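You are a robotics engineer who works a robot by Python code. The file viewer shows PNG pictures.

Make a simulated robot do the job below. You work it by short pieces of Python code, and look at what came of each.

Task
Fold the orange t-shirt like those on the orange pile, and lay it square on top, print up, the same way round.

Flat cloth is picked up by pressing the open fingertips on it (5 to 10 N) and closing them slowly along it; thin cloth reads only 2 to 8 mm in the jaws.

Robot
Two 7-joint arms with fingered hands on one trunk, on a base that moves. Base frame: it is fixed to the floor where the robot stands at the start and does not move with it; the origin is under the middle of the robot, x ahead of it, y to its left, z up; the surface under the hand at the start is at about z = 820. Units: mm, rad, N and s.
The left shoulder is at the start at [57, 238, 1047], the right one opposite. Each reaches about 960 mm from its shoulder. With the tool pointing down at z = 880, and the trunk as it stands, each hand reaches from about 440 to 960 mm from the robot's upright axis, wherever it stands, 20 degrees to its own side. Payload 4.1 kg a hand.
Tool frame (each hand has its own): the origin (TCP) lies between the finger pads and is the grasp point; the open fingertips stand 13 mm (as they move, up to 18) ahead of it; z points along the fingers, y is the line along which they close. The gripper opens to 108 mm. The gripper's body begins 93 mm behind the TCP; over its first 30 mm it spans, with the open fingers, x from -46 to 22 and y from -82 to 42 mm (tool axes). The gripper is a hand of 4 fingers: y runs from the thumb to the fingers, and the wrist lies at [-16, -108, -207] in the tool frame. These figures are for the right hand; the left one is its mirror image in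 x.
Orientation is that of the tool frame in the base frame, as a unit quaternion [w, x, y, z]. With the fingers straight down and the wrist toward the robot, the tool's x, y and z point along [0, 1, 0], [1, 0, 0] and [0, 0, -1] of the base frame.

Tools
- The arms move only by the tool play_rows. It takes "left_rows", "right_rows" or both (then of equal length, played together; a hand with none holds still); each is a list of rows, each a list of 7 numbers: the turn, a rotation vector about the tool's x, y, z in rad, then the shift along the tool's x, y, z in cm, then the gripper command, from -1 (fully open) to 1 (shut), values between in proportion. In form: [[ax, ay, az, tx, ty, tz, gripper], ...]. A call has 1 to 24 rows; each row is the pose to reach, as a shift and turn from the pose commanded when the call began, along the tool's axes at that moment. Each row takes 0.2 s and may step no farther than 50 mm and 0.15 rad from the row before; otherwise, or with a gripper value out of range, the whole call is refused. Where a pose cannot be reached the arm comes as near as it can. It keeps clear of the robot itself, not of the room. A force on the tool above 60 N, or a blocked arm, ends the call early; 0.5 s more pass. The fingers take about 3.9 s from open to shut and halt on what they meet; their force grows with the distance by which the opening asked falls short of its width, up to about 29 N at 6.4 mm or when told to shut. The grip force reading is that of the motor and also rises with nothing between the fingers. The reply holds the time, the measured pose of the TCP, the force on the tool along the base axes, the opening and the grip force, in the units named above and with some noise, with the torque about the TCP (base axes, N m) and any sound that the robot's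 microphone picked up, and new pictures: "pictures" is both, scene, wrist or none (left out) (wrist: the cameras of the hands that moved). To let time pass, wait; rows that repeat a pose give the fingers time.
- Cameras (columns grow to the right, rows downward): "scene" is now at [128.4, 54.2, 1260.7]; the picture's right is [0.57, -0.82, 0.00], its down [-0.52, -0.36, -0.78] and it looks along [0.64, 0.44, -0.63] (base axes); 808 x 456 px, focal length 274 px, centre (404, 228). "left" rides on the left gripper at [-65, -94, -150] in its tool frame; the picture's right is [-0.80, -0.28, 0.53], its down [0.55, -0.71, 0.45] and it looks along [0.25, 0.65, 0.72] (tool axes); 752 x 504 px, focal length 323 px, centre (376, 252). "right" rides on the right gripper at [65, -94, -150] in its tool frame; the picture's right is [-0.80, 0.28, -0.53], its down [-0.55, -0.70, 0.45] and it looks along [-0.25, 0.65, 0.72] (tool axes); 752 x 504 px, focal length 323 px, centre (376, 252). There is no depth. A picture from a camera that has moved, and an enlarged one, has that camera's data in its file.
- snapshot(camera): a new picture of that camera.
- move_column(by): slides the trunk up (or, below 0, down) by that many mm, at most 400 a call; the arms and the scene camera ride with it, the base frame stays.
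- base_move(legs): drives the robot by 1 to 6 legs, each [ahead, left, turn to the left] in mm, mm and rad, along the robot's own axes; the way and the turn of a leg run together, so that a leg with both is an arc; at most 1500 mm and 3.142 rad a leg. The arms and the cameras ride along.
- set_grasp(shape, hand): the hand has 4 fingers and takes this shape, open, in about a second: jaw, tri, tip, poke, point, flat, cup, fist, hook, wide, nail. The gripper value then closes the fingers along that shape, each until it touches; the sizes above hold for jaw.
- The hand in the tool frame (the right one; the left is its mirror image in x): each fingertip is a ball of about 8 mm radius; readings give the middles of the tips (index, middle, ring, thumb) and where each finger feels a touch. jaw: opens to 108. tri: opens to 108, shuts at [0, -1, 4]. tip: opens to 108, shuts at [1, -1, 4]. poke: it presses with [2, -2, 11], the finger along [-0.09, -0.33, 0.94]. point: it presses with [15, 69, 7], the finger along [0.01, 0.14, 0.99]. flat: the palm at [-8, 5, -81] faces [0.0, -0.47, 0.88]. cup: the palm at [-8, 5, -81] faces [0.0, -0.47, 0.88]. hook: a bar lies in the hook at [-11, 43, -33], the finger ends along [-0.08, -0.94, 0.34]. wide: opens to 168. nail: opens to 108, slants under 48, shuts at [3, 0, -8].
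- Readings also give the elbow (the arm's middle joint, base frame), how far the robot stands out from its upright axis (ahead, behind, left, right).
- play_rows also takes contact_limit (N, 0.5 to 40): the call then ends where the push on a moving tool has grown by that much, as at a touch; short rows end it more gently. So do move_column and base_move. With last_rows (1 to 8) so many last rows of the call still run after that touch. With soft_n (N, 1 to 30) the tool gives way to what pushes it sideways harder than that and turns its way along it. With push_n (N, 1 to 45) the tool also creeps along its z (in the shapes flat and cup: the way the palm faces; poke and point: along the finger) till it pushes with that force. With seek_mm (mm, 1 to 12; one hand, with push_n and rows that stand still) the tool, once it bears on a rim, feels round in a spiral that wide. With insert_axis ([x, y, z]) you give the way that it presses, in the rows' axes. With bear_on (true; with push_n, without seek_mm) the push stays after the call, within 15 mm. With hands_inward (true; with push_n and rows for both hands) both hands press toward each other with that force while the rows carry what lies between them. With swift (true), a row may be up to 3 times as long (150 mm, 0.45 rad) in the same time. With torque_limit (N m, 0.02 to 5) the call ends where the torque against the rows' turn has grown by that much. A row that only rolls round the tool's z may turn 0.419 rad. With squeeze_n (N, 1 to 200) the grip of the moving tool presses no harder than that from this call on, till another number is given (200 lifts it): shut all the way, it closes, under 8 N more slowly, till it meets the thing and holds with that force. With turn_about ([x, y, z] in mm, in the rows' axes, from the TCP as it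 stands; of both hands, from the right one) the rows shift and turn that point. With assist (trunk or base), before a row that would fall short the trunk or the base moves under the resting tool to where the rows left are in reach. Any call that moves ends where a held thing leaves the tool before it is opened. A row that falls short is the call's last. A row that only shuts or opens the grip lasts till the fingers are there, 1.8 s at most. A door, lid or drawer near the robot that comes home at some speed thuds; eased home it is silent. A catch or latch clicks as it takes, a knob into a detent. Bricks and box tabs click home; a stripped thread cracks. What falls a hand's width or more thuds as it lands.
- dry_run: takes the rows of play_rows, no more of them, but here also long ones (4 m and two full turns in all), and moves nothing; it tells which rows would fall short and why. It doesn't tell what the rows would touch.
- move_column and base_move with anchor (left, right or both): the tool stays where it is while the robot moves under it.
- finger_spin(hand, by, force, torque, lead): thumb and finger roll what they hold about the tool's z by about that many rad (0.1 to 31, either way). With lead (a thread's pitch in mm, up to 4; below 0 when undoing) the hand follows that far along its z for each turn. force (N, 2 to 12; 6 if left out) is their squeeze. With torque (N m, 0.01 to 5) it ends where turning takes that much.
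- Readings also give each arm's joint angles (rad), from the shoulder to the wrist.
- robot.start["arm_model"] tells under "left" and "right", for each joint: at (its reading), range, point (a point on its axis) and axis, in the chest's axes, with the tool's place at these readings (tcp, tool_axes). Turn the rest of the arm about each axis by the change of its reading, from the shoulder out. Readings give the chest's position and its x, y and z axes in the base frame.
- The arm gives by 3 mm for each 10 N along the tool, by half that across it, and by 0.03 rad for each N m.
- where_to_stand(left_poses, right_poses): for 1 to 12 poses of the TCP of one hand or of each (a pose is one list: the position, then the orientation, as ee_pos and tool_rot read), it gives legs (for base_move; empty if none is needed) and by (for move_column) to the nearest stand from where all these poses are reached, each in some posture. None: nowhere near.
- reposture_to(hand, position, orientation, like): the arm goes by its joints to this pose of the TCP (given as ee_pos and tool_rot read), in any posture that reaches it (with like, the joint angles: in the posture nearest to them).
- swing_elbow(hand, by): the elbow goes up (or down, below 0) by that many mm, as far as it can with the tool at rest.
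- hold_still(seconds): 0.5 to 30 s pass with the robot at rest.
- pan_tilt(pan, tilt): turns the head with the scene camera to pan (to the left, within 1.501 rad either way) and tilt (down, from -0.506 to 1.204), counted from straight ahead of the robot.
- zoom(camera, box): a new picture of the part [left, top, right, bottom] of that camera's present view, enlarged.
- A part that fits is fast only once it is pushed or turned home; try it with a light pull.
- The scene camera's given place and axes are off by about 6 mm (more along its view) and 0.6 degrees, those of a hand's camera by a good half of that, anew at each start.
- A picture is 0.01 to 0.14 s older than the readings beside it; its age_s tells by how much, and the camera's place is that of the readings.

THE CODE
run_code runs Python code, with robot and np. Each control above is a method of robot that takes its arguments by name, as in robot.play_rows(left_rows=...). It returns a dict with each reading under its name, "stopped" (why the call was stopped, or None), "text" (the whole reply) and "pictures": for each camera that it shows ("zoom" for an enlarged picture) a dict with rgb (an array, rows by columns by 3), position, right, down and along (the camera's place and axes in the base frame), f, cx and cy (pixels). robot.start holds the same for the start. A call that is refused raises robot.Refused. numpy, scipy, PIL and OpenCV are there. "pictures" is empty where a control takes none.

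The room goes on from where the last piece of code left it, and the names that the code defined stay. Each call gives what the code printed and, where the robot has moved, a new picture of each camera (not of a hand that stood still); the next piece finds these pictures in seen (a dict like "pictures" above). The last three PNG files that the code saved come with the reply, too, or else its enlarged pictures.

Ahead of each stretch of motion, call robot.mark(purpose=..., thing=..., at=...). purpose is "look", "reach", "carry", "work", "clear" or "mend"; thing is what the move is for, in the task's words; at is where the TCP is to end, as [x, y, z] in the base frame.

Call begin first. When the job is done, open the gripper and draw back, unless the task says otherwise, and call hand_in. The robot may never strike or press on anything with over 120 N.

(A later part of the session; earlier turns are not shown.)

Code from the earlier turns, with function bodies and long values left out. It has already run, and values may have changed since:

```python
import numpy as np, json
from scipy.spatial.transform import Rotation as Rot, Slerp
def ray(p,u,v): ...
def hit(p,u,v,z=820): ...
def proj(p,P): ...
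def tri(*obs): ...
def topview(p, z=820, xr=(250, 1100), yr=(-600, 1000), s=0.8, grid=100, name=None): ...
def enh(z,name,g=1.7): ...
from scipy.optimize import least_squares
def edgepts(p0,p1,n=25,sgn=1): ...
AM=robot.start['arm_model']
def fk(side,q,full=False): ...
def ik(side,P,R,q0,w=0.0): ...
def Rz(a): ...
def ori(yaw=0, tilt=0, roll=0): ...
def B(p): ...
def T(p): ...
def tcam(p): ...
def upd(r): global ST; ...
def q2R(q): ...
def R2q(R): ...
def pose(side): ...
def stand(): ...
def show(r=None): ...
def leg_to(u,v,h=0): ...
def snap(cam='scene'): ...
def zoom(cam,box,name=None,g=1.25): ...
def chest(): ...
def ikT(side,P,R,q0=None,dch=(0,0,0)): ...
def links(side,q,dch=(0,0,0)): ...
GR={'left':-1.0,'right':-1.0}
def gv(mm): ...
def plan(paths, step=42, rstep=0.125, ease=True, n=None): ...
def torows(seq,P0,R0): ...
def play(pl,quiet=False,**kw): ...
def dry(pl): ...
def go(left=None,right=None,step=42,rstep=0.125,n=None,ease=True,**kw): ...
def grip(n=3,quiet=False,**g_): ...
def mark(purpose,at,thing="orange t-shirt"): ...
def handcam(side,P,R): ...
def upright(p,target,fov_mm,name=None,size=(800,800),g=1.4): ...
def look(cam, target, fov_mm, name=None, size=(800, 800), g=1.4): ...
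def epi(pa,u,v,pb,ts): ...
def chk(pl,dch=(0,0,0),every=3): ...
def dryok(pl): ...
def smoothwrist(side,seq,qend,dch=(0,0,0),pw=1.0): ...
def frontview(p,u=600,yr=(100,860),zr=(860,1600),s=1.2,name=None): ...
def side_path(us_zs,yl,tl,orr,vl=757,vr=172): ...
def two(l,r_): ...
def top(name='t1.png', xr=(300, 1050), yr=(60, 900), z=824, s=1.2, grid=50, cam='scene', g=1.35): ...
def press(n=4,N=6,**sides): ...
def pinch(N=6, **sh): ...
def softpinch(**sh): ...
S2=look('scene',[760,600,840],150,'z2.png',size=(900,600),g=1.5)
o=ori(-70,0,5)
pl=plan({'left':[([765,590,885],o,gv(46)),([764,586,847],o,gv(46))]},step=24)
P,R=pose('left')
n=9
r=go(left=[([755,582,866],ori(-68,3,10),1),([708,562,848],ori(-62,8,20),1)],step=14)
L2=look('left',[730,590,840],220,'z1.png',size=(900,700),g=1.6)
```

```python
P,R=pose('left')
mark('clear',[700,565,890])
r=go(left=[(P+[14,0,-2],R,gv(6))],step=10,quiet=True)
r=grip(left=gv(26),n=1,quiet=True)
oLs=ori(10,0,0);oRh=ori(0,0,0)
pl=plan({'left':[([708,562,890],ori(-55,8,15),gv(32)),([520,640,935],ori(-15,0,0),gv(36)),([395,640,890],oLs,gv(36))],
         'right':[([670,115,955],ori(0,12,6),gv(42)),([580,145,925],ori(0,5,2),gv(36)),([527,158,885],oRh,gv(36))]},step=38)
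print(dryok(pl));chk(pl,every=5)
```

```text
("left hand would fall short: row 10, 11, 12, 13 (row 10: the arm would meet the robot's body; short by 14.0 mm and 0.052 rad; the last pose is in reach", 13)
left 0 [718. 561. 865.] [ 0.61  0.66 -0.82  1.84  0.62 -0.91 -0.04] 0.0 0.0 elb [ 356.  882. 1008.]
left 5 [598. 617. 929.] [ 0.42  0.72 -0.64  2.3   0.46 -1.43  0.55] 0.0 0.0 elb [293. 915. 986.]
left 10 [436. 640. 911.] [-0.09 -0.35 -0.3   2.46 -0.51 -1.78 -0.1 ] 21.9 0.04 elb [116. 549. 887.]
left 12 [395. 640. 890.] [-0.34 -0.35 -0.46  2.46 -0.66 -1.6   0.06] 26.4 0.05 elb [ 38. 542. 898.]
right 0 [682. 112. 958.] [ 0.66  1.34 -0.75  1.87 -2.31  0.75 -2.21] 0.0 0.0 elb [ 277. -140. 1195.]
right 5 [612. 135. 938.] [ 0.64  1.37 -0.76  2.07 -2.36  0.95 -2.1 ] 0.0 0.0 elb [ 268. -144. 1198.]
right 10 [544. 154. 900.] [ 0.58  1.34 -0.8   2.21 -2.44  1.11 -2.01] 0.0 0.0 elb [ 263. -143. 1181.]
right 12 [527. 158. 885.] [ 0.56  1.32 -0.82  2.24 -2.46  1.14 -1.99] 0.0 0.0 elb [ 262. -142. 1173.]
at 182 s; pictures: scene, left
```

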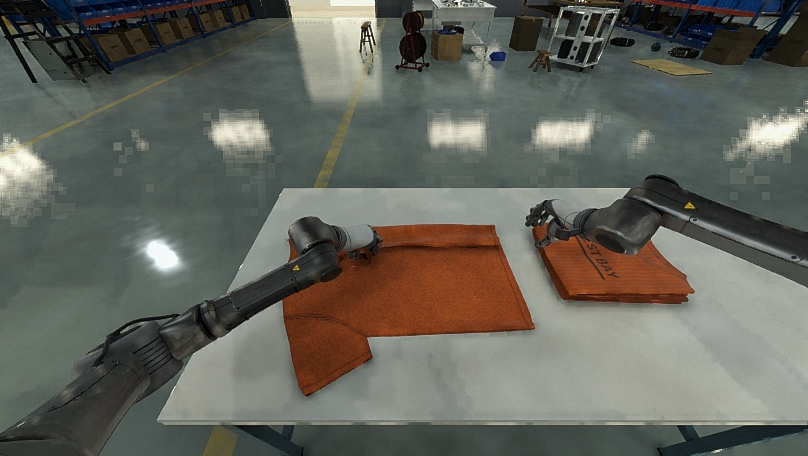

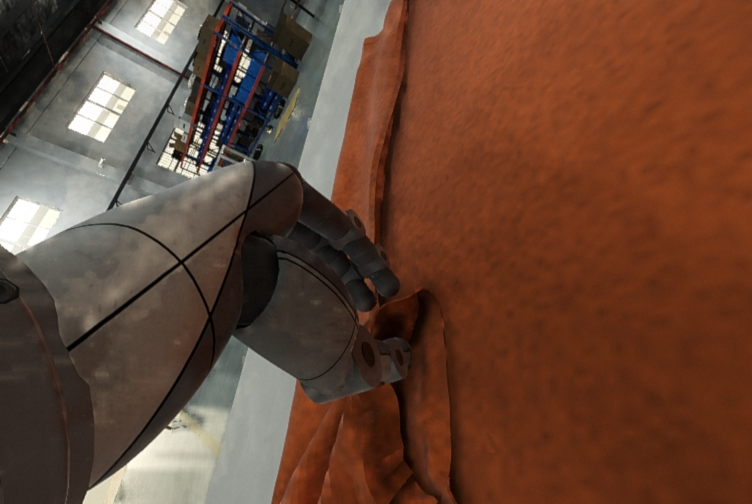

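```python
mark('reach',[395,640,890])
r=go(left=[([708,562,890],ori(-55,8,15),gv(32)),([640,600,930],ori(-35,5,8),gv(36))],step=36,quiet=True)
r=upd(robot.base_move(legs=[leg_to(-50,453)]));show(r)
oLs=ori(-5,0,0)
pl=plan({'left':[([395,640,890],oLs,gv(36))],'right':[([527,158,885],oRh,gv(36))]},step=36)
print(dryok(pl));chk(pl,every=5)
pl2=plan({'left':[([395,640,890],oLs,gv(36)),([392,640,835],oLs,1),([600,640,920],ori(-10,12,0),1),([810,645,850],ori(-15,22,0),1)],'right':[([527,158,885],oRh,gv(36)),([527,158,835],oRh,1),([600,158,890],ori(0,10,0),1),([673,158,848],ori(0,22,0),1)]},step=42)
print(dryok(pl2))
```

```text
t 184.9 stand [-5.180e+01  4.495e+02  3.000e-01] chest z 1243.6
left [546. 599. 929.] z [ 0.15  0.07 -0.99] y [ 0.82 -0.57  0.09] F [-2.4 -0.7 -0.1] open 35.7 gf 0.1 elb [227. 902. 996.] q [ 0.51  0.7  -0.68  2.19  0.49 -1.35  0.45]
right [597. 109. 959.] z [ 0.26  0.14 -0.96] y [ 0.96 -0.    0.26] F [-1.8  0.9 -0.5] open 44.2 gf 0.0 elb [ 181. -140. 1197.] q [ 0.65  1.35 -0.75  1.85 -2.31  0.7  -2.21]
('OK', 6)
left 0 [528. 604. 925.] [ 0.47  0.69 -0.68  2.22  0.45 -1.39  0.5 ] 0.0 0.0 elb [215. 901. 988.]
left 5 [395. 640. 890.] [ 0.02  0.24 -0.45  2.46 -0.03 -1.78  0.42] 0.0 0.0 elb [ 58. 763. 870.]
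right 0 [589. 115. 951.] [ 0.66  1.33 -0.76  1.86 -2.32  0.76 -2.2 ] 0.0 0.0 elb [ 188. -140. 1190.]
right 5 [527. 158. 885.] [ 0.7   1.2  -0.86  1.95 -2.37  1.09 -2.16] 0.0 0.0 elb [ 219. -118. 1157.]
('OK', 19)
at 185 s; pictures: scene, right, left
```

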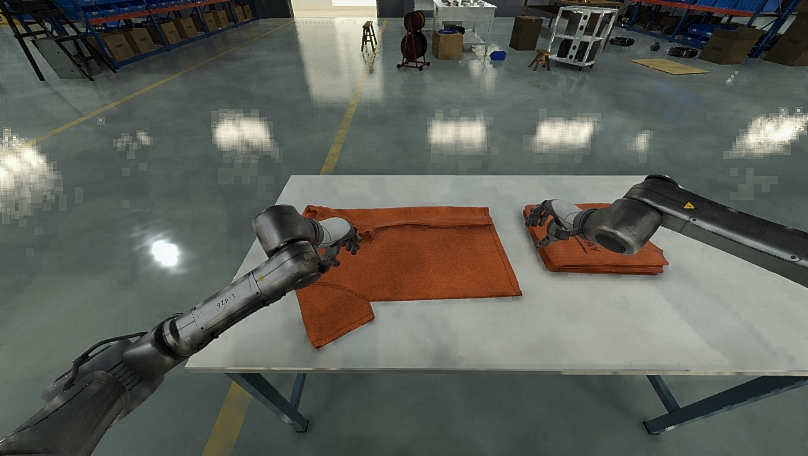

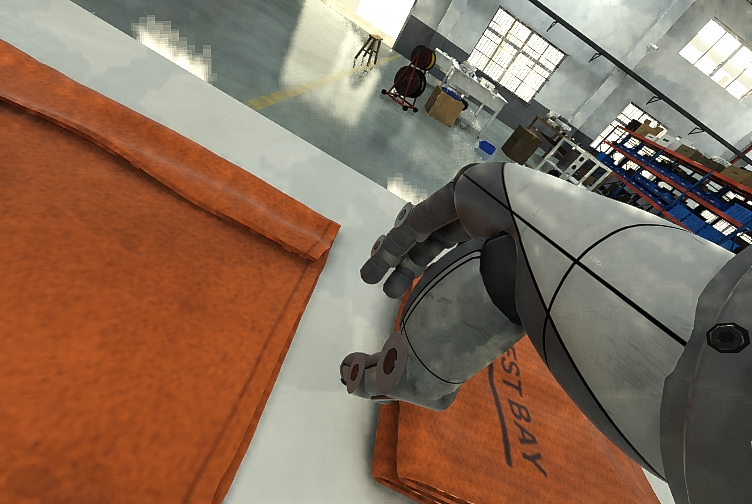

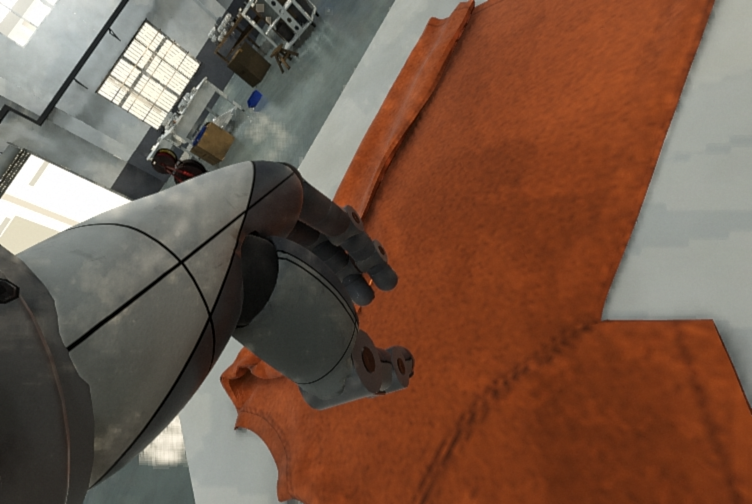

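```python
tv=top(name='t2.png',xr=(300,950),yr=(60,900),s=1.2)
oLs=ori(-15,0,0)
pl=plan({'left':[([420,632,900],oLs,gv(36)),([397,635,845],oLs,gv(36))],'right':[([535,160,895],oRh,gv(36)),([527,163,845],oRh,gv(36))]},step=32)
print(dryok(pl))
mark('reach',[397,635,833])
r=play(pl)
L2=look('left',[397,635,825],150,'z1.png',size=(800,600),g=1.6)
R2=look('right',[527,163,825],150,'z2.png',size=(800,600),g=1.5)
```

```text
('OK', 8)
t 187.0 stand [-5.160e+01  4.495e+02  3.000e-01] chest z 1243.6
left [396. 636. 845.] z [ 0.  0. -1.] y [ 0.97 -0.26 -0.  ] F [ 1.  -0.6 -0.1] open 35.7 gf 0.1 elb [ 77. 914. 938.] q [ 0.09  0.69 -0.72  2.42  0.15 -1.45  0.75]
right [527. 164. 846.] z [ 0.  0. -1.] y [1. 0. 0.] F [-0.8  2.   1.3] open 37.1 gf 0.0 elb [ 217. -108. 1137.] q [ 0.66  1.16 -0.89  1.91 -2.45  1.05 -2.13]
at 187 s; pictures: scene, right, left, t2.png, z1.png, z2.png
```

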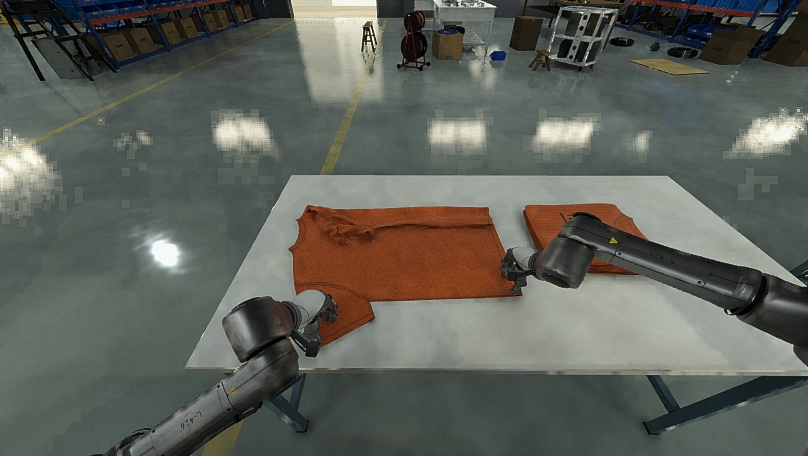

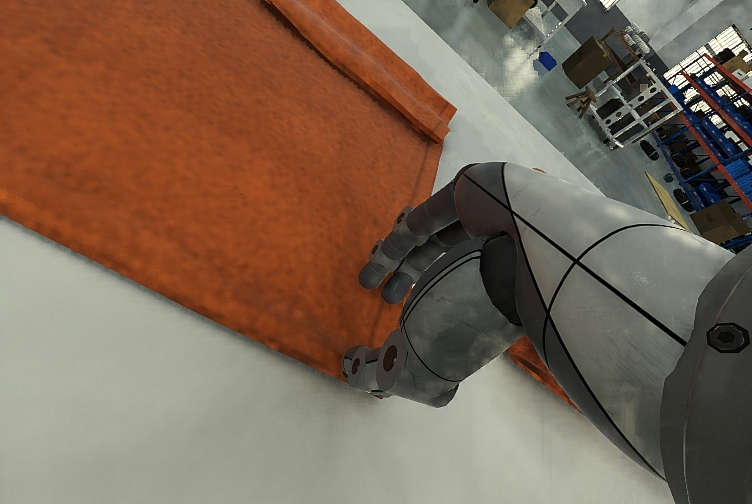

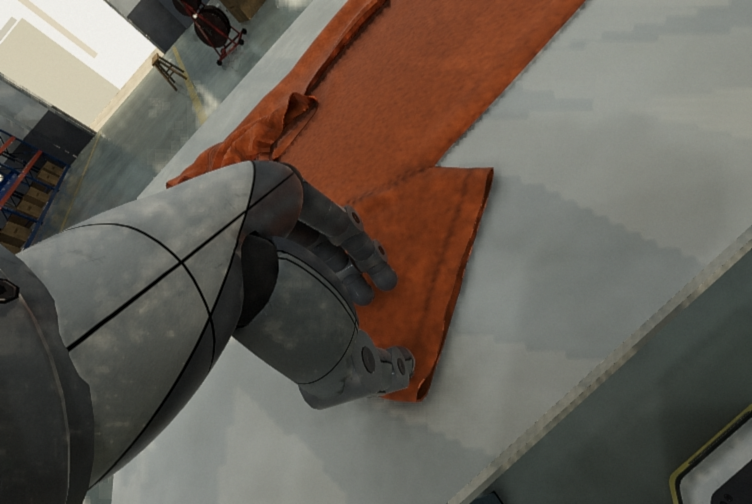

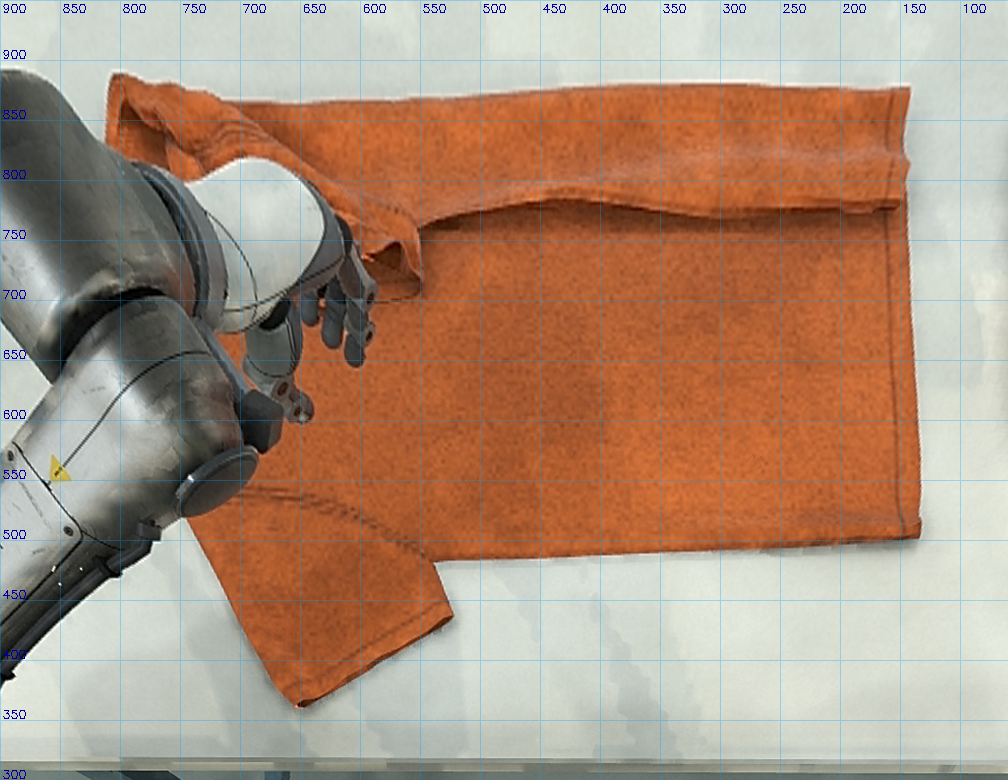

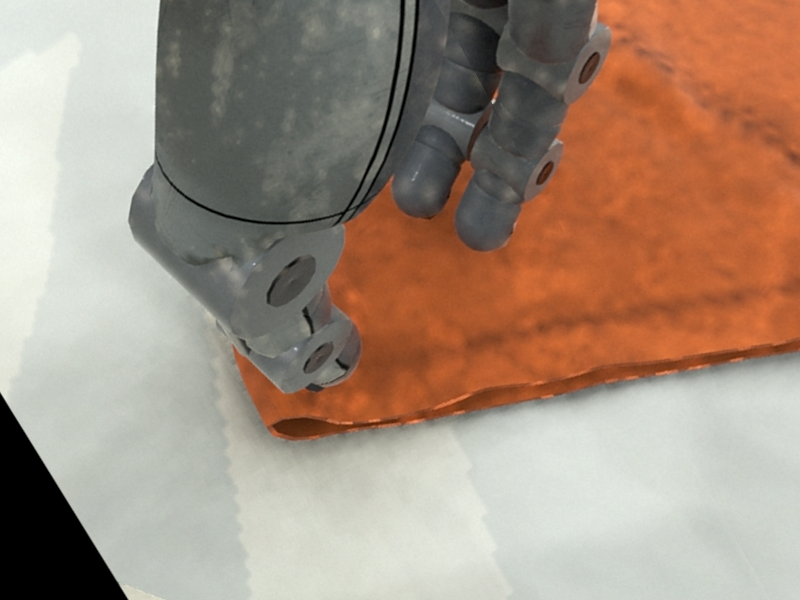

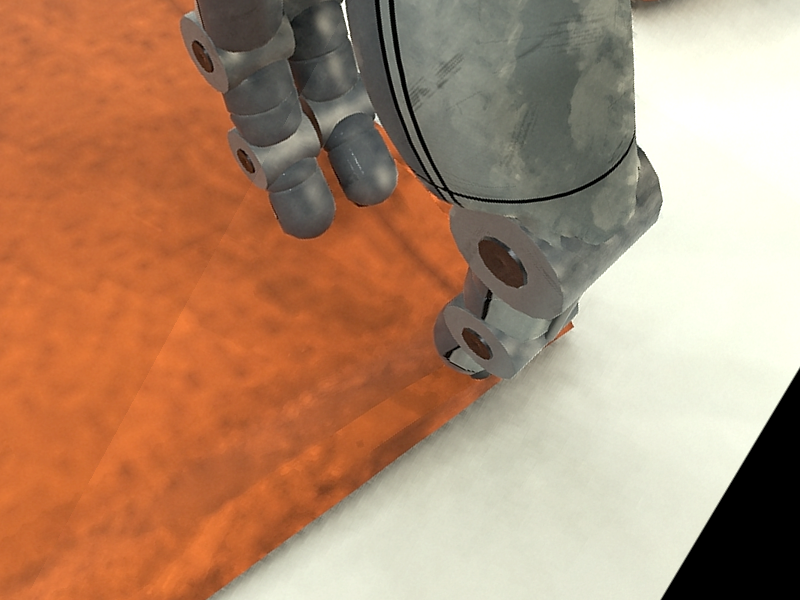

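```python
r=go(left=[([396,635,837],oLs,gv(36))],right=[([530,163,837],oRh,gv(36))],step=10,quiet=True)
r=press(left=1,right=1)
r=pinch(left=0,right=0)
L2=look('left',[397,635,825],150,'z1.png',size=(800,600),g=1.6)
R2=look('right',[527,163,825],150,'z2.png',size=(800,600),g=1.5)
```

```text
t 189.0 stand [-5.160e+01  4.495e+02  3.000e-01] chest z 1243.6
left [396. 635. 835.] z [ 0.  0. -1.] y [ 0.97 -0.26  0.  ] F [1.9 0.  3. ] open 35.9 gf 0.0 elb [ 71. 912. 935.] q [ 0.08  0.68 -0.73  2.39  0.13 -1.42  0.74]
right [530. 162. 834.] z [ 0.01  0.   -1.  ] y [1.   0.   0.01] F [0.8 0.1 3.7] open 30.3 gf 6.8 elb [ 217. -106. 1131.] q [ 0.65  1.14 -0.9   1.88 -2.47  1.02 -2.14]
t 193.7 stand [-5.170e+01  4.495e+02  3.000e-01] chest z 1243.7
left [396. 634. 834.] z [ 0.01 -0.   -1.  ] y [ 0.97 -0.26  0.01] F [-1.7  1.7  8.4] open 3.1 gf 29.4 elb [ 71. 912. 935.] q [ 0.07  0.68 -0.73  2.39  0.12 -1.41  0.74]
right [530. 162. 834.] z [ 0.  0. -1.] y [1. 0. 0.] F [0.1 1.  6.8] open 1.5 gf 28.9 elb [ 218. -105. 1130.] q [ 0.65  1.14 -0.9   1.88 -2.47  1.02 -2.14]
at 194 s; pictures: scene, right, left, z1.png, z2.png
```

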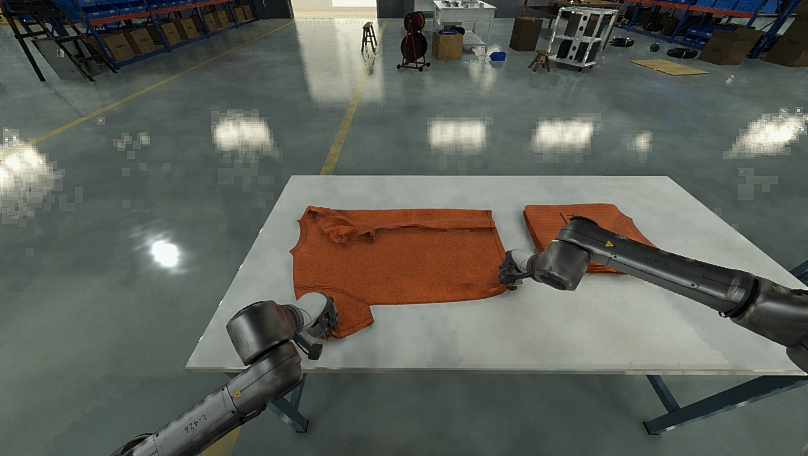

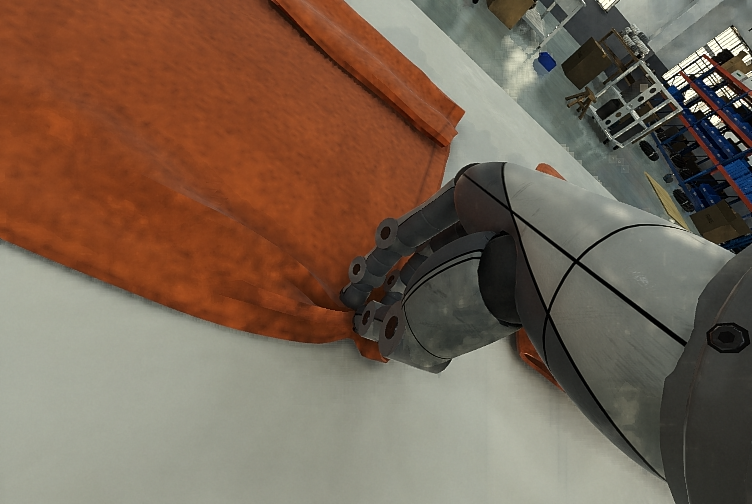

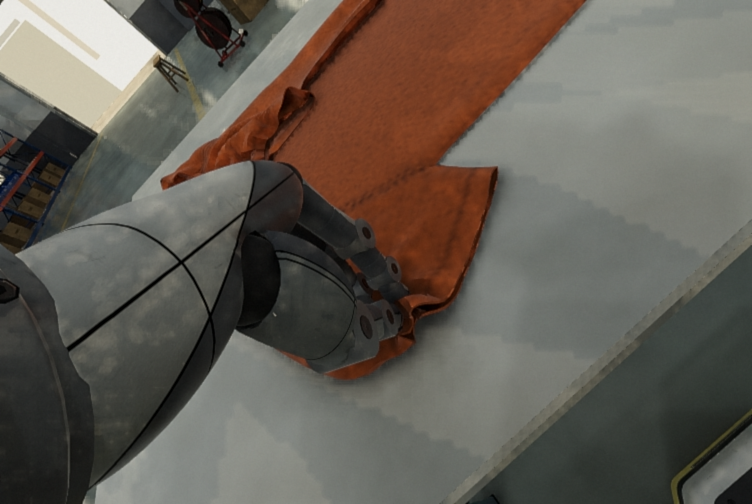

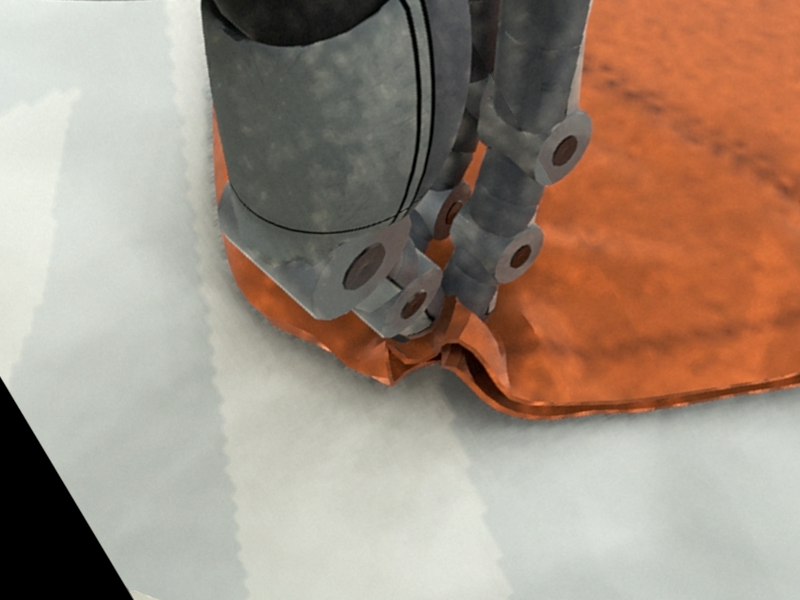

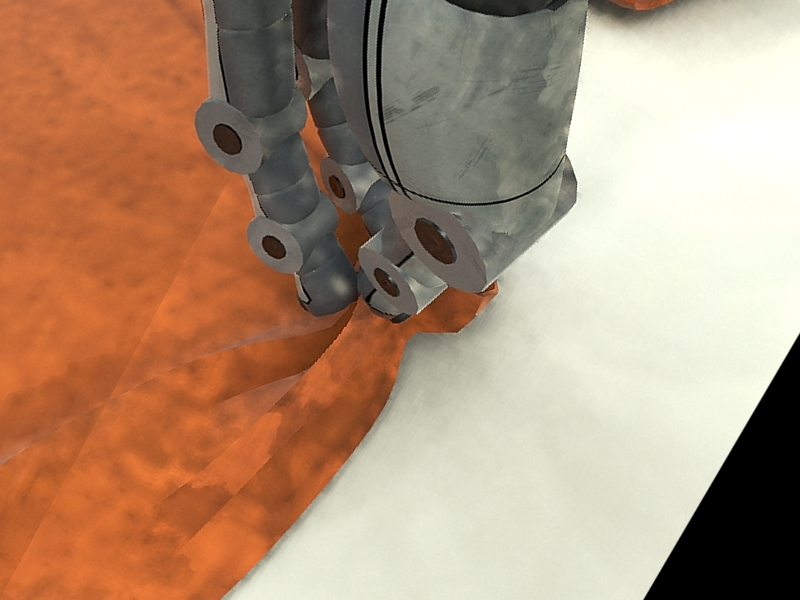

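```python
tv=top(name='t2.png',xr=(300,950),yr=(60,900),s=1.2)
def mask(rgb):
    f=rgb.astype(float);return (f[...,0]>1.45*f[...,1])&(f[...,0]>1.8*f[...,2])&(f[...,0]>35)
def edges(tv,vs):
    m=mask(tv['rgb']);out=[]
    for v in vs:
        c=int((tv['yr'][1]-v)*tv['s']);rr=np.nonzero(m[:,c])[0]
        out.append((v,)+((round(tv['xr'][1]-rr.min()/tv['s']),round(tv['xr'][1]-rr.max()/tv['s'])) if len(rr) else ()))
    return out
print(edges(tv,range(150,830,50)))
```

```text
[(150, 860, 518), (200, 862, 502), (250, 865, 490), (300, 868, 484), (350, 868, 480), (400, 867, 478), (450, 864, 475), (500, 862, 473), (550, 862, 408), (600, 862, 383), (650, 859, 498), (700, 861, 512), (750, 875, 522), (800, 884, 653)]
at 194 s; pictures: t2.png
```

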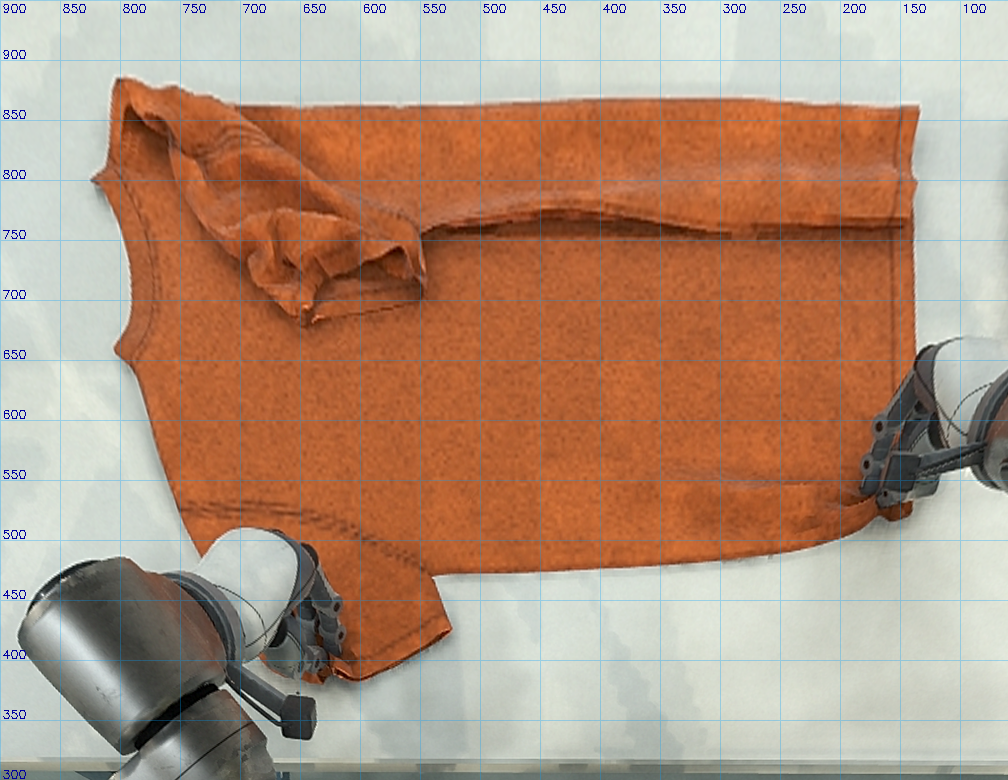

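```python
pl=plan(two([([425,634,875],(-15,3,0)),([520,634,918],(-15,8,0)),([640,634,922],(-15,15,0)),([730,634,895],(-15,22,0)),([774,634,860],(-15,26,0))],
            [([531,162,848],(0,2,0)),([548,162,870],(0,8,0)),([588,162,880],(0,15,0)),([622,162,866],(0,22,0)),([640,162,847],(0,26,0))]),step=28)
print(dryok(pl))
mark('work',[774,634,860])
r=play(pl)
tv=top(name='t2.png',xr=(450,950),yr=(60,900),s=1.2)
print(edges(tv,range(150,830,50)))
```

```text
('OK', 17)
t 198.8 stand [-5.170e+01  4.495e+02  3.000e-01] chest z 1243.5
left [774. 636. 854.] z [ 0.42 -0.11 -0.9 ] y [ 0.87 -0.23  0.43] F [-1.9  1.5  1. ] open 0.0 gf 28.9 elb [272. 807. 972.] q [ 0.61  0.43 -0.57  1.32  0.2  -0.6   0.54]
right [641. 163. 844.] z [ 0.44 -0.01 -0.9 ] y [ 0.9  -0.    0.44] F [-0.5  1.4 -0.6] open 0.0 gf 29.5 elb [138.  39. 919.] q [ 0.22  0.48 -0.04  1.74 -2.87  0.83 -2.89]
[(150, 861, 599), (200, 863, 596), (250, 865, 593), (300, 868, 592), (350, 868, 592), (400, 867, 595), (450, 863, 598), (500, 861, 599), (550, 861, 601), (600, 861, 601), (650, 790, 602), (700, 794, 783), (750,), (800, 884, 653)]
at 199 s; pictures: scene, right, left, t2.png
```

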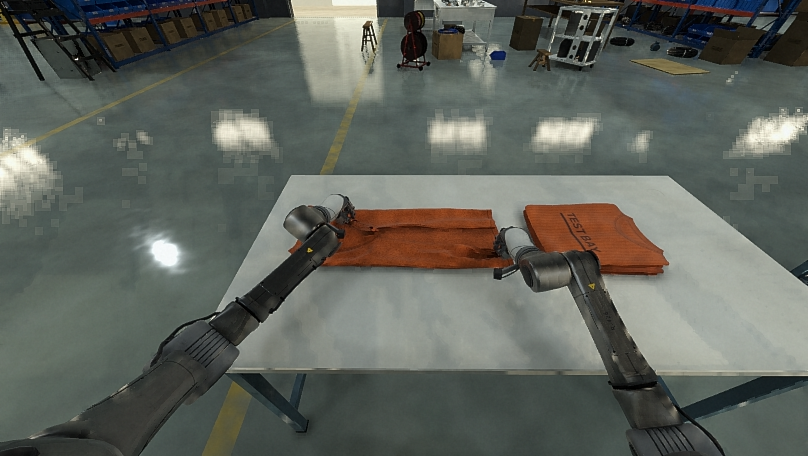

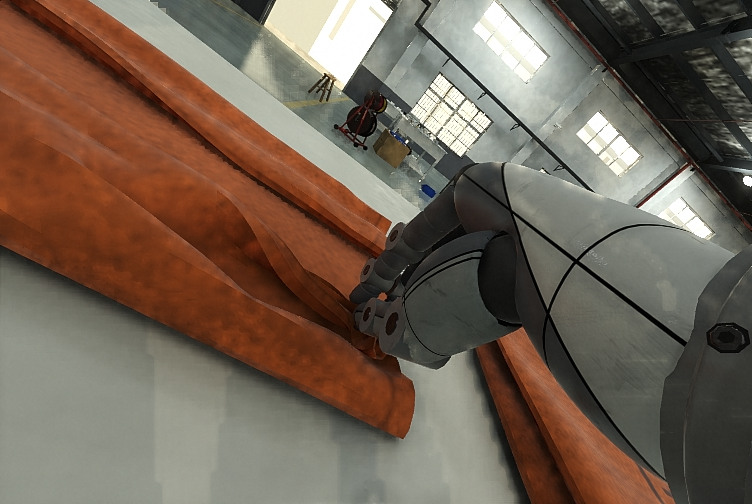

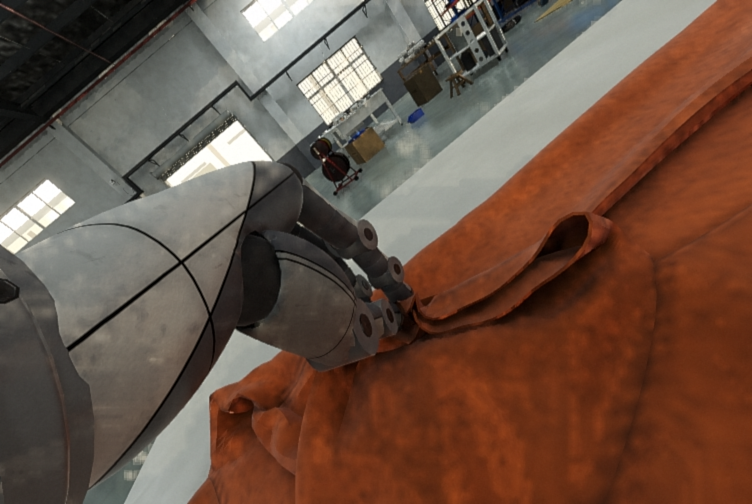

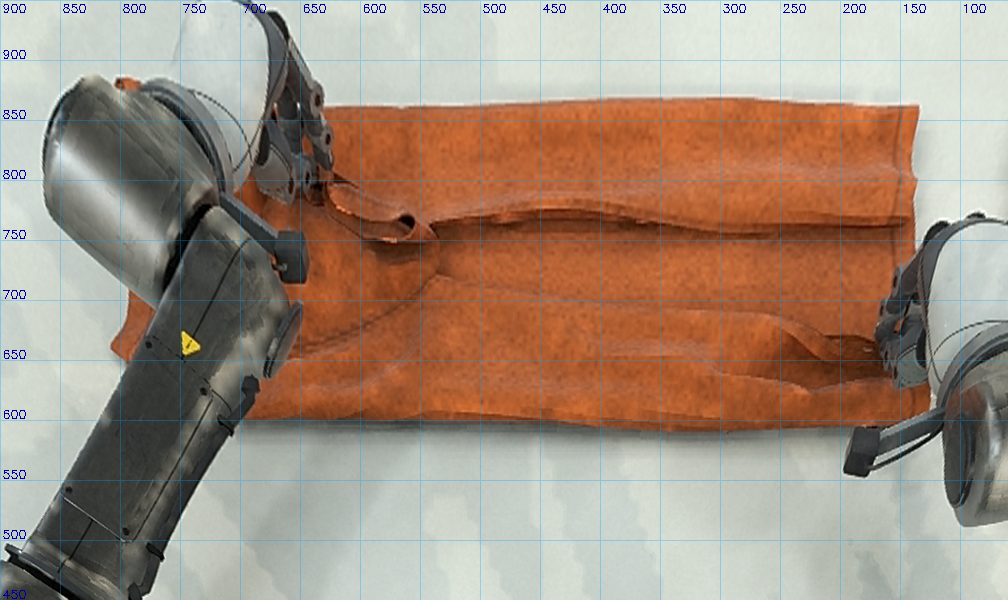

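```python
mark('clear',[640,800,980])
PL,RL=pose('left');PR,RR=pose('right')
r=play({'left':[(PL+np.array([-10,0,0])*k,RL,1) for k in(.5,1)],'right':[(PR+np.array([-6,0,0])*k,RR,1) for k in(.5,1)]},quiet=True)
r=grip(left=gv(26),right=gv(26),n=1,quiet=True)
pl=plan({'left':[([752,640,892],ori(-15,24,0),gv(32)),([640,850,980],ori(-45,10,0),gv(40))],
         'right':[([622,160,880],ori(0,22,0),gv(32)),([590,70,960],ori(0,5,0),gv(40))]},step=36)
print(dryok(pl))
r=play(pl)
tv=top(name='t2.png',xr=(500,950),yr=(60,900),s=1.3)
print(edges(tv,range(150,830,50)))
```

```text
('OK', 10)
t 205.1 stand [-5.170e+01  4.495e+02  3.000e-01] chest z 1242.8
left [640. 850. 979.] z [ 0.12 -0.13 -0.98] y [ 0.69 -0.7   0.17] F [-0.  -0.1  1.7] open 39.4 gf 0.1 elb [ 207. 1017. 1155.] q [ 0.65  1.19 -0.53  1.63  1.65 -0.93 -0.45]
right [590.  70. 959.] z [ 0.09  0.   -1.  ] y [1.   0.   0.09] F [-0.4  1.9 -0.6] open 40.3 gf 0.0 elb [ 177. -110. 1094.] q [ 0.44  1.08 -0.23  1.76 -2.26  1.18 -2.7 ]
[(150, 852, 584), (200, 855, 583), (250, 858, 585), (300, 861, 585), (350, 861, 585), (400, 861, 589), (450, 859, 595), (500, 858, 598), (550, 858, 598), (600, 860, 601), (650, 859, 602), (700, 862, 600), (750, 875, 600), (800, 884, 653)]
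at 205 s; pictures: scene, right, left, t2.png
```

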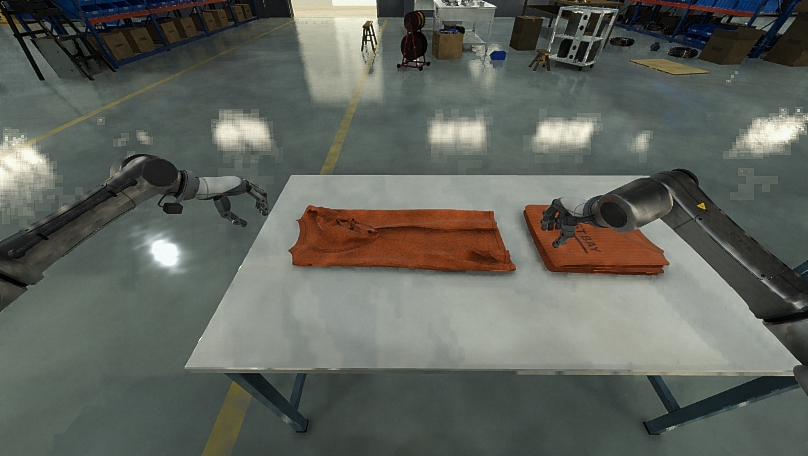

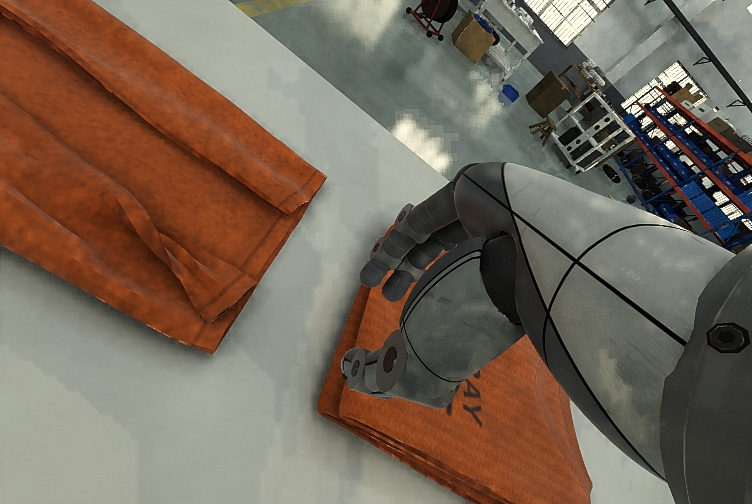

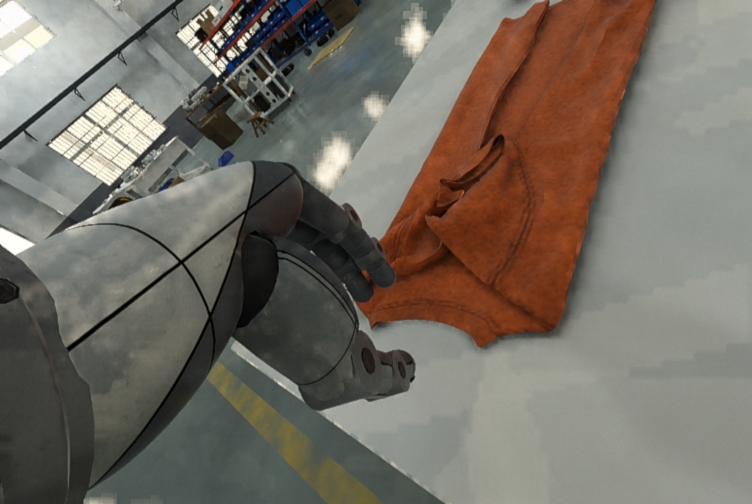

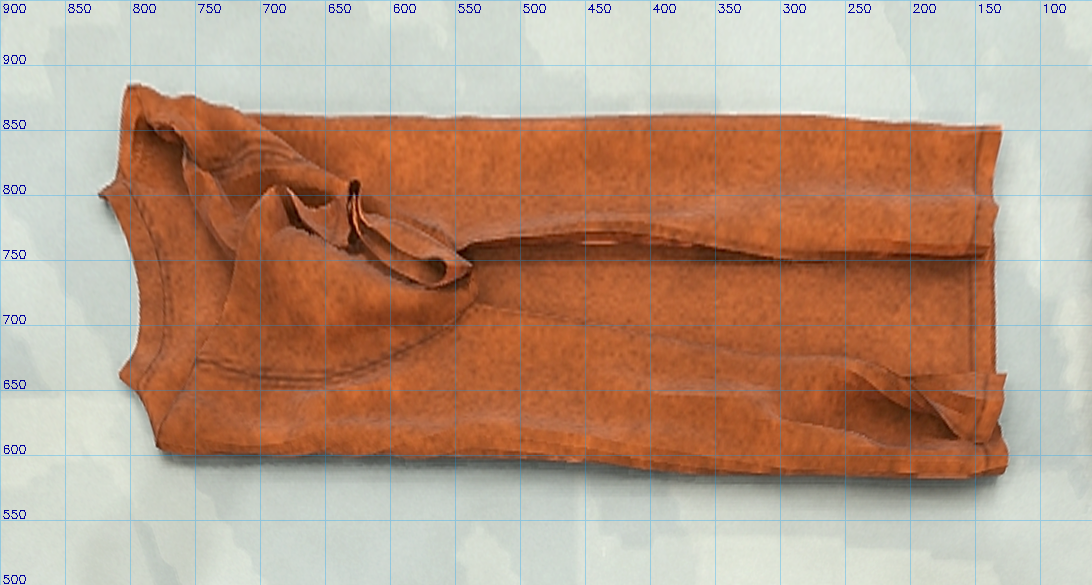

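```python
L2=look('left',[740,680,835],280,'z1.png',size=(1100,800),g=1.6)
S2=look('scene',[740,690,835],230,'z2.png',size=(1200,750),g=1.5)
R2=look('right',[715,170,830],300,'z3.png',size=(1000,800),g=1.5)
```

```text
at 205 s; pictures: z1.png, z2.png, z3.png
```

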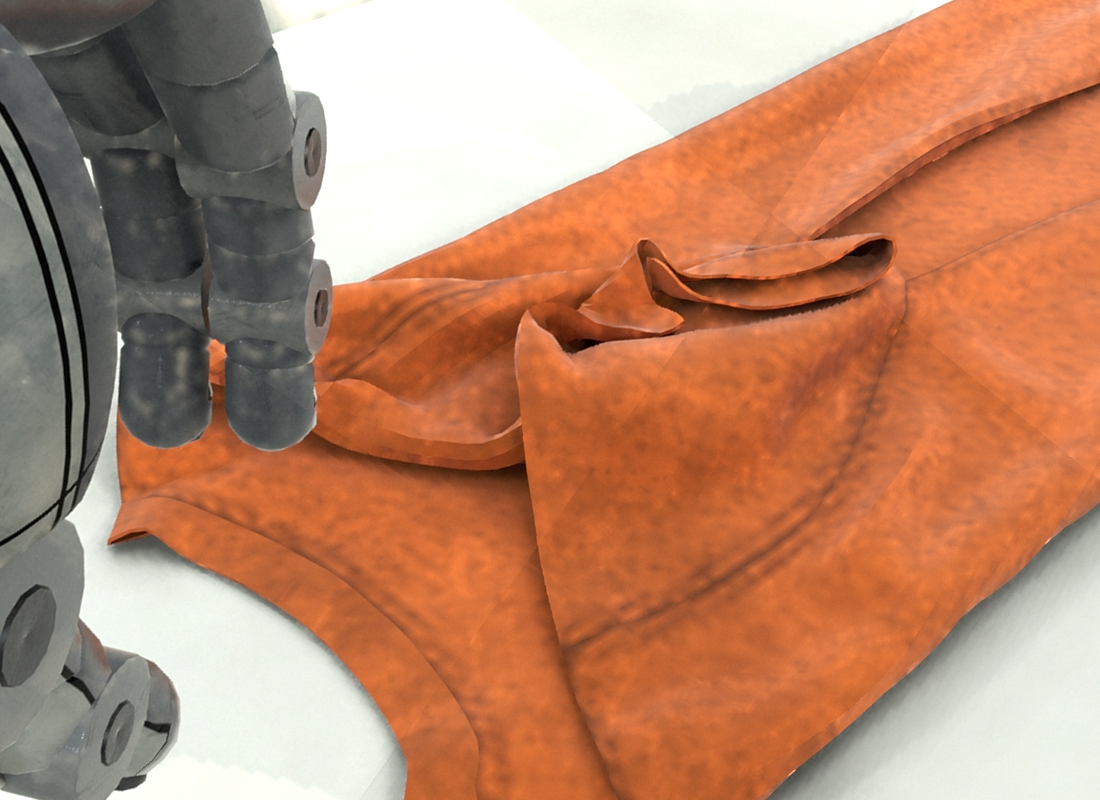

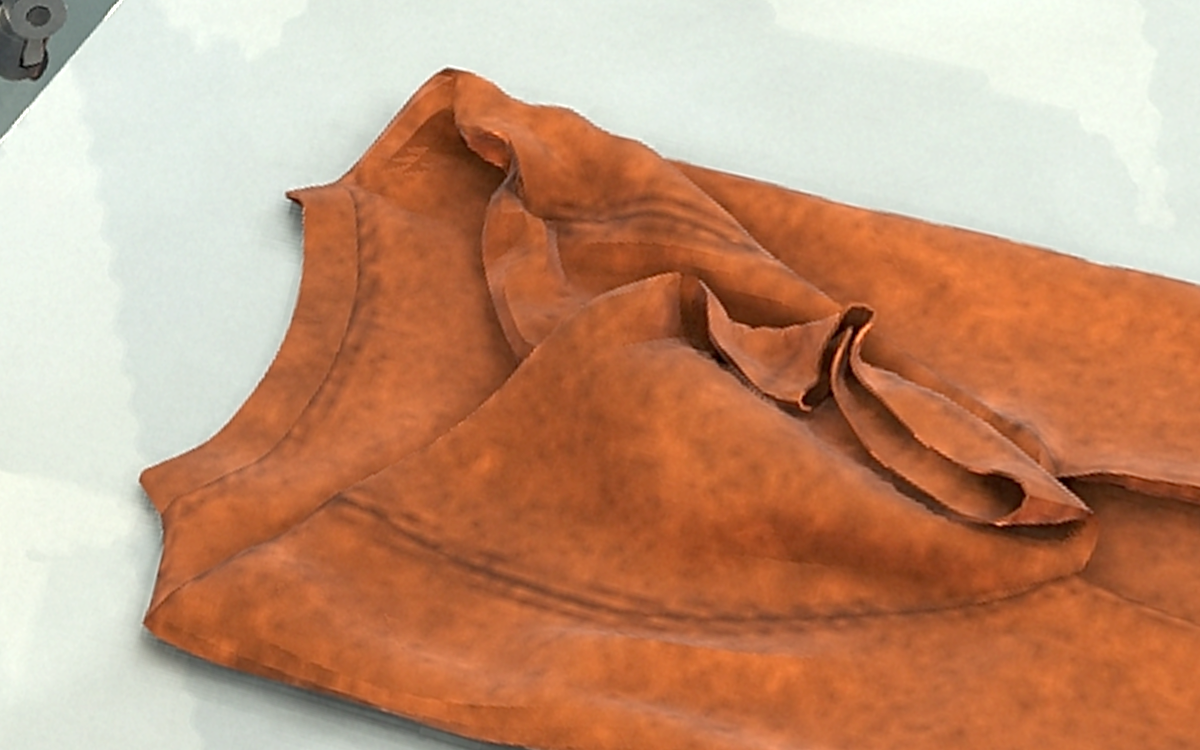

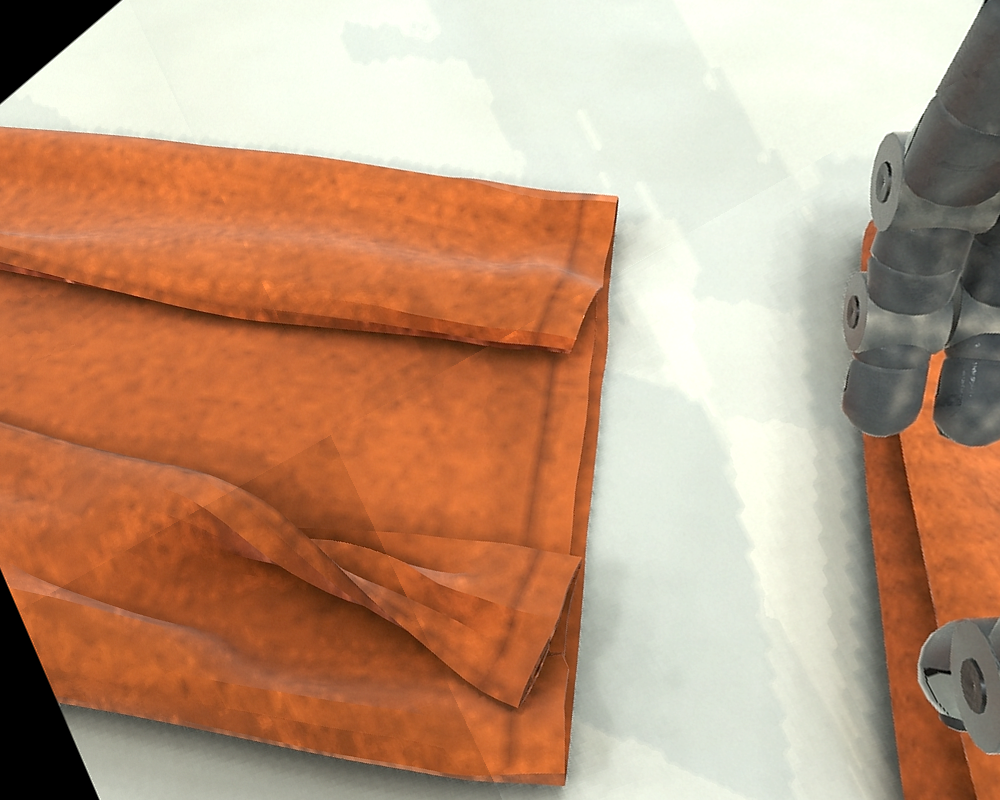

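```python
def ikS(side,P,R,st,q0):
    u,v,h,cz=st;Rc=Rz(h);c=np.array([u,v,cz])+Rc@[3,2,0]
    lo,hi=np.array(AM[side]['range']).T;Pl=Rc.T@(np.array(P,float)-c);Rl=Rc.T@R
    def f(q):
        p,r_=fk(side,q)
        return np.r_[(p-Pl)/100,Rot.from_matrix(r_@Rl.T).as_rotvec()*3,0.01*(q-q0)]
    s=least_squares(f,np.clip(q0,lo+.06,hi-.06),bounds=(lo+.05,hi-.05),max_nfev=40)
    q=s.x;pts=fk(side,q,True)[2]@Rc.T+c
    return q,np.linalg.norm(s.fun[:3])*100+np.linalg.norm(s.fun[3:6])*70,pts
def segd(a,b,c,d):
    t=np.linspace(0,1,12)[:,None];A=a+(b-a)*t;Bq=c+(d-c)*t
    return np.linalg.norm(A[:,None]-Bq[None],axis=2).min()
qL0=np.array([0.8,0.75,-0.7,1.35,1.5,-1.0,-0.9]);qR0=np.array([0.9,1.0,-1.0,1.8,-2.4,1.2,-1.2])
def test(st,PL,oL_,PR,oR_,verb=False):
    ql,el,pl_=ikS('left',PL,oL_,st,qL0);qr,er,pr_=ikS('right',PR,oR_,st,qR0)
    sl=[(pl_[3],pl_[5]),(pl_[5],np.array(PL,float))];sr=[(pr_[3],pr_[5]),(pr_[5],np.array(PR,float))]
    d=min(segd(*a_,*b_) for a_ in sl for b_ in sr)
    if verb: print(ql.round(2),pl_[3].round(),qr.round(2),pr_[3].round())
    return round(el),round(er),round(d),round(ql[3],1),round(qr[3],1)
for h in (0,-15,-30):
  for dv in (-400,-250,-100,50,200):
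    print(h,dv,test((70,-dv,h,1200),[828,0,834],ori(-90),[612,0,834],ori(-70)),test((70,-dv,h,1200),[822,0,890],ori(-90,-25),[598,0,890],ori(-90,-25)),test((70,-dv,h,1200),[822,0,1200],ori(-90,0),[598,0,1200],ori(-80,0)))
```

```text
0 -400 (154, 0, 176, np.float64(0.4), np.float64(1.9)) (191, 0, 172, np.float64(0.4), np.float64(1.7)) (141, 0, 175, np.float64(0.4), np.float64(1.8))
0 -250 (71, 0, 152, np.float64(0.4), np.float64(1.9)) (100, 0, 148, np.float64(0.4), np.float64(1.8)) (63, 0, 147, np.float64(0.4), np.float64(1.8))
0 -100 (13, 0, 118, np.float64(0.4), np.float64(1.6)) (27, 0, 115, np.float64(0.4), np.float64(1.8)) (7, 0, 107, np.float64(0.4), np.float64(1.6))
0 50 (0, 0, 106, np.float64(0.8), np.float64(1.3)) (0, 0, 122, np.float64(0.9), np.float64(1.5)) (0, 0, 129, np.float64(0.9), np.float64(1.2))
0 200 (0, 0, 56, np.float64(0.8), np.float64(0.6)) (0, 0, 96, np.float64(1.1), np.float64(1.0)) (0, 0, 82, np.float64(0.9), np.float64(0.6))
-15 -400 (89, 0, 184, np.float64(0.4), np.float64(1.7)) (130, 0, 177, np.float64(0.4), np.float64(1.5)) (81, 0, 180, np.float64(0.4), np.float64(1.6))
-15 -250 (8, 0, 159, np.float64(0.4), np.float64(1.6)) (37, 0, 151, np.float64(0.4), np.float64(1.6)) (3, 0, 149, np.float64(0.4), np.float64(1.5))
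-15 -100 (0, 0, 181, np.float64(1.1), np.float64(1.4)) (0, 0, 175, np.float64(1.0), np.float64(1.5)) (0, 0, 197, np.float64(1.1), np.float64(1.3))
-15 50 (0, 0, 153, np.float64(1.3), np.float64(1.0)) (0, 0, 168, np.float64(1.3), np.float64(1.2)) (0, 0, 177, np.float64(1.3), np.float64(0.9))
-15 200 (0, 79, 169, np.float64(1.2), np.float64(0.8)) (0, 0, 131, np.float64(1.4), np.float64(0.7)) (0, 33, 145, np.float64(1.2), np.float64(0.4))
-30 -400 (25, 0, 189, np.float64(0.4), np.float64(1.4)) (67, 0, 178, np.float64(0.4), np.float64(1.3)) (20, 0, 180, np.float64(0.4), np.float64(1.3))
-30 -250 (0, 0, 216, np.float64(1.1), np.float64(1.4)) (0, 0, 195, np.float64(0.9), np.float64(1.4)) (0, 0, 224, np.float64(1.2), np.float64(1.3))
-30 -100 (0, 0, 211, np.float64(1.4), np.float64(1.2)) (0, 0, 206, np.float64(1.4), np.float64(1.3)) (0, 0, 222, np.float64(1.5), np.float64(1.1))
-30 50 (0, 41, 216, np.float64(1.5), np.float64(0.9)) (0, 0, 189, np.float64(1.6), np.float64(0.9)) (0, 0, 194, np.float64(1.5), np.float64(0.6))
-30 200 (0, 169, 216, np.float64(1.4), np.float64(1.0)) (0, 81, 217, np.float64(1.6), np.float64(0.9)) (0, 86, 183, np.float64(1.4), np.float64(0.5))
at 205 s; pictures: none, as the robot has not moved
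```

```python
print(test((75,200,-25,1243),[818,160,834],ori(-90),[612,160,834],ori(-90),True))
print(test((75,20,-25,1243),[813,-235,878],ori(-90),[607,-235,878],ori(-90),True))
mark('reach',[612,160,880])
r=upd(robot.base_move(legs=[leg_to(75,205,-25)]));show(r)
tv=top(name='t2.png',xr=(500,950),yr=(-350,900),s=1.0)
```

```text
[ 0.74  0.83 -0.72  1.42  1.49 -1.06 -0.7 ] [ 576.  492. 1077.] [ 1.28 -0.26 -1.23  0.84 -2.45  1.96 -0.76] [ 411.    0. 1115.]
(0, 0, 158, np.float64(1.4), np.float64(0.8))
[ 1.07  0.48 -0.9   1.09  1.41 -1.02 -0.53] [ 606.  133. 1112.] [ 1.27  0.29 -1.28  1.34 -2.3   1.96 -0.81] [ 392. -386. 1149.]
(0, 0, 181, np.float64(1.1), np.float64(1.3))
t 207.6 stand [ 75.2 203.7 -25.1] chest z 1242.8
left [872. 270. 979.] z [ 0.05 -0.16 -0.98] y [ 0.33 -0.93  0.17] F [2.2 0.9 0.1] open 39.4 gf 0.0 elb [ 553.  606. 1155.] q [ 0.65  1.19 -0.53  1.63  1.65 -0.93 -0.45]
right [ 493. -414.  959.] z [ 0.08 -0.03 -1.  ] y [ 0.9  -0.42  0.09] F [ 0.7  1.8 -1. ] open 40.3 gf 0.1 elb [  43. -399. 1094.] q [ 0.44  1.08 -0.23  1.76 -2.26  1.18 -2.7 ]
at 208 s; pictures: scene, right, left, t2.png
```

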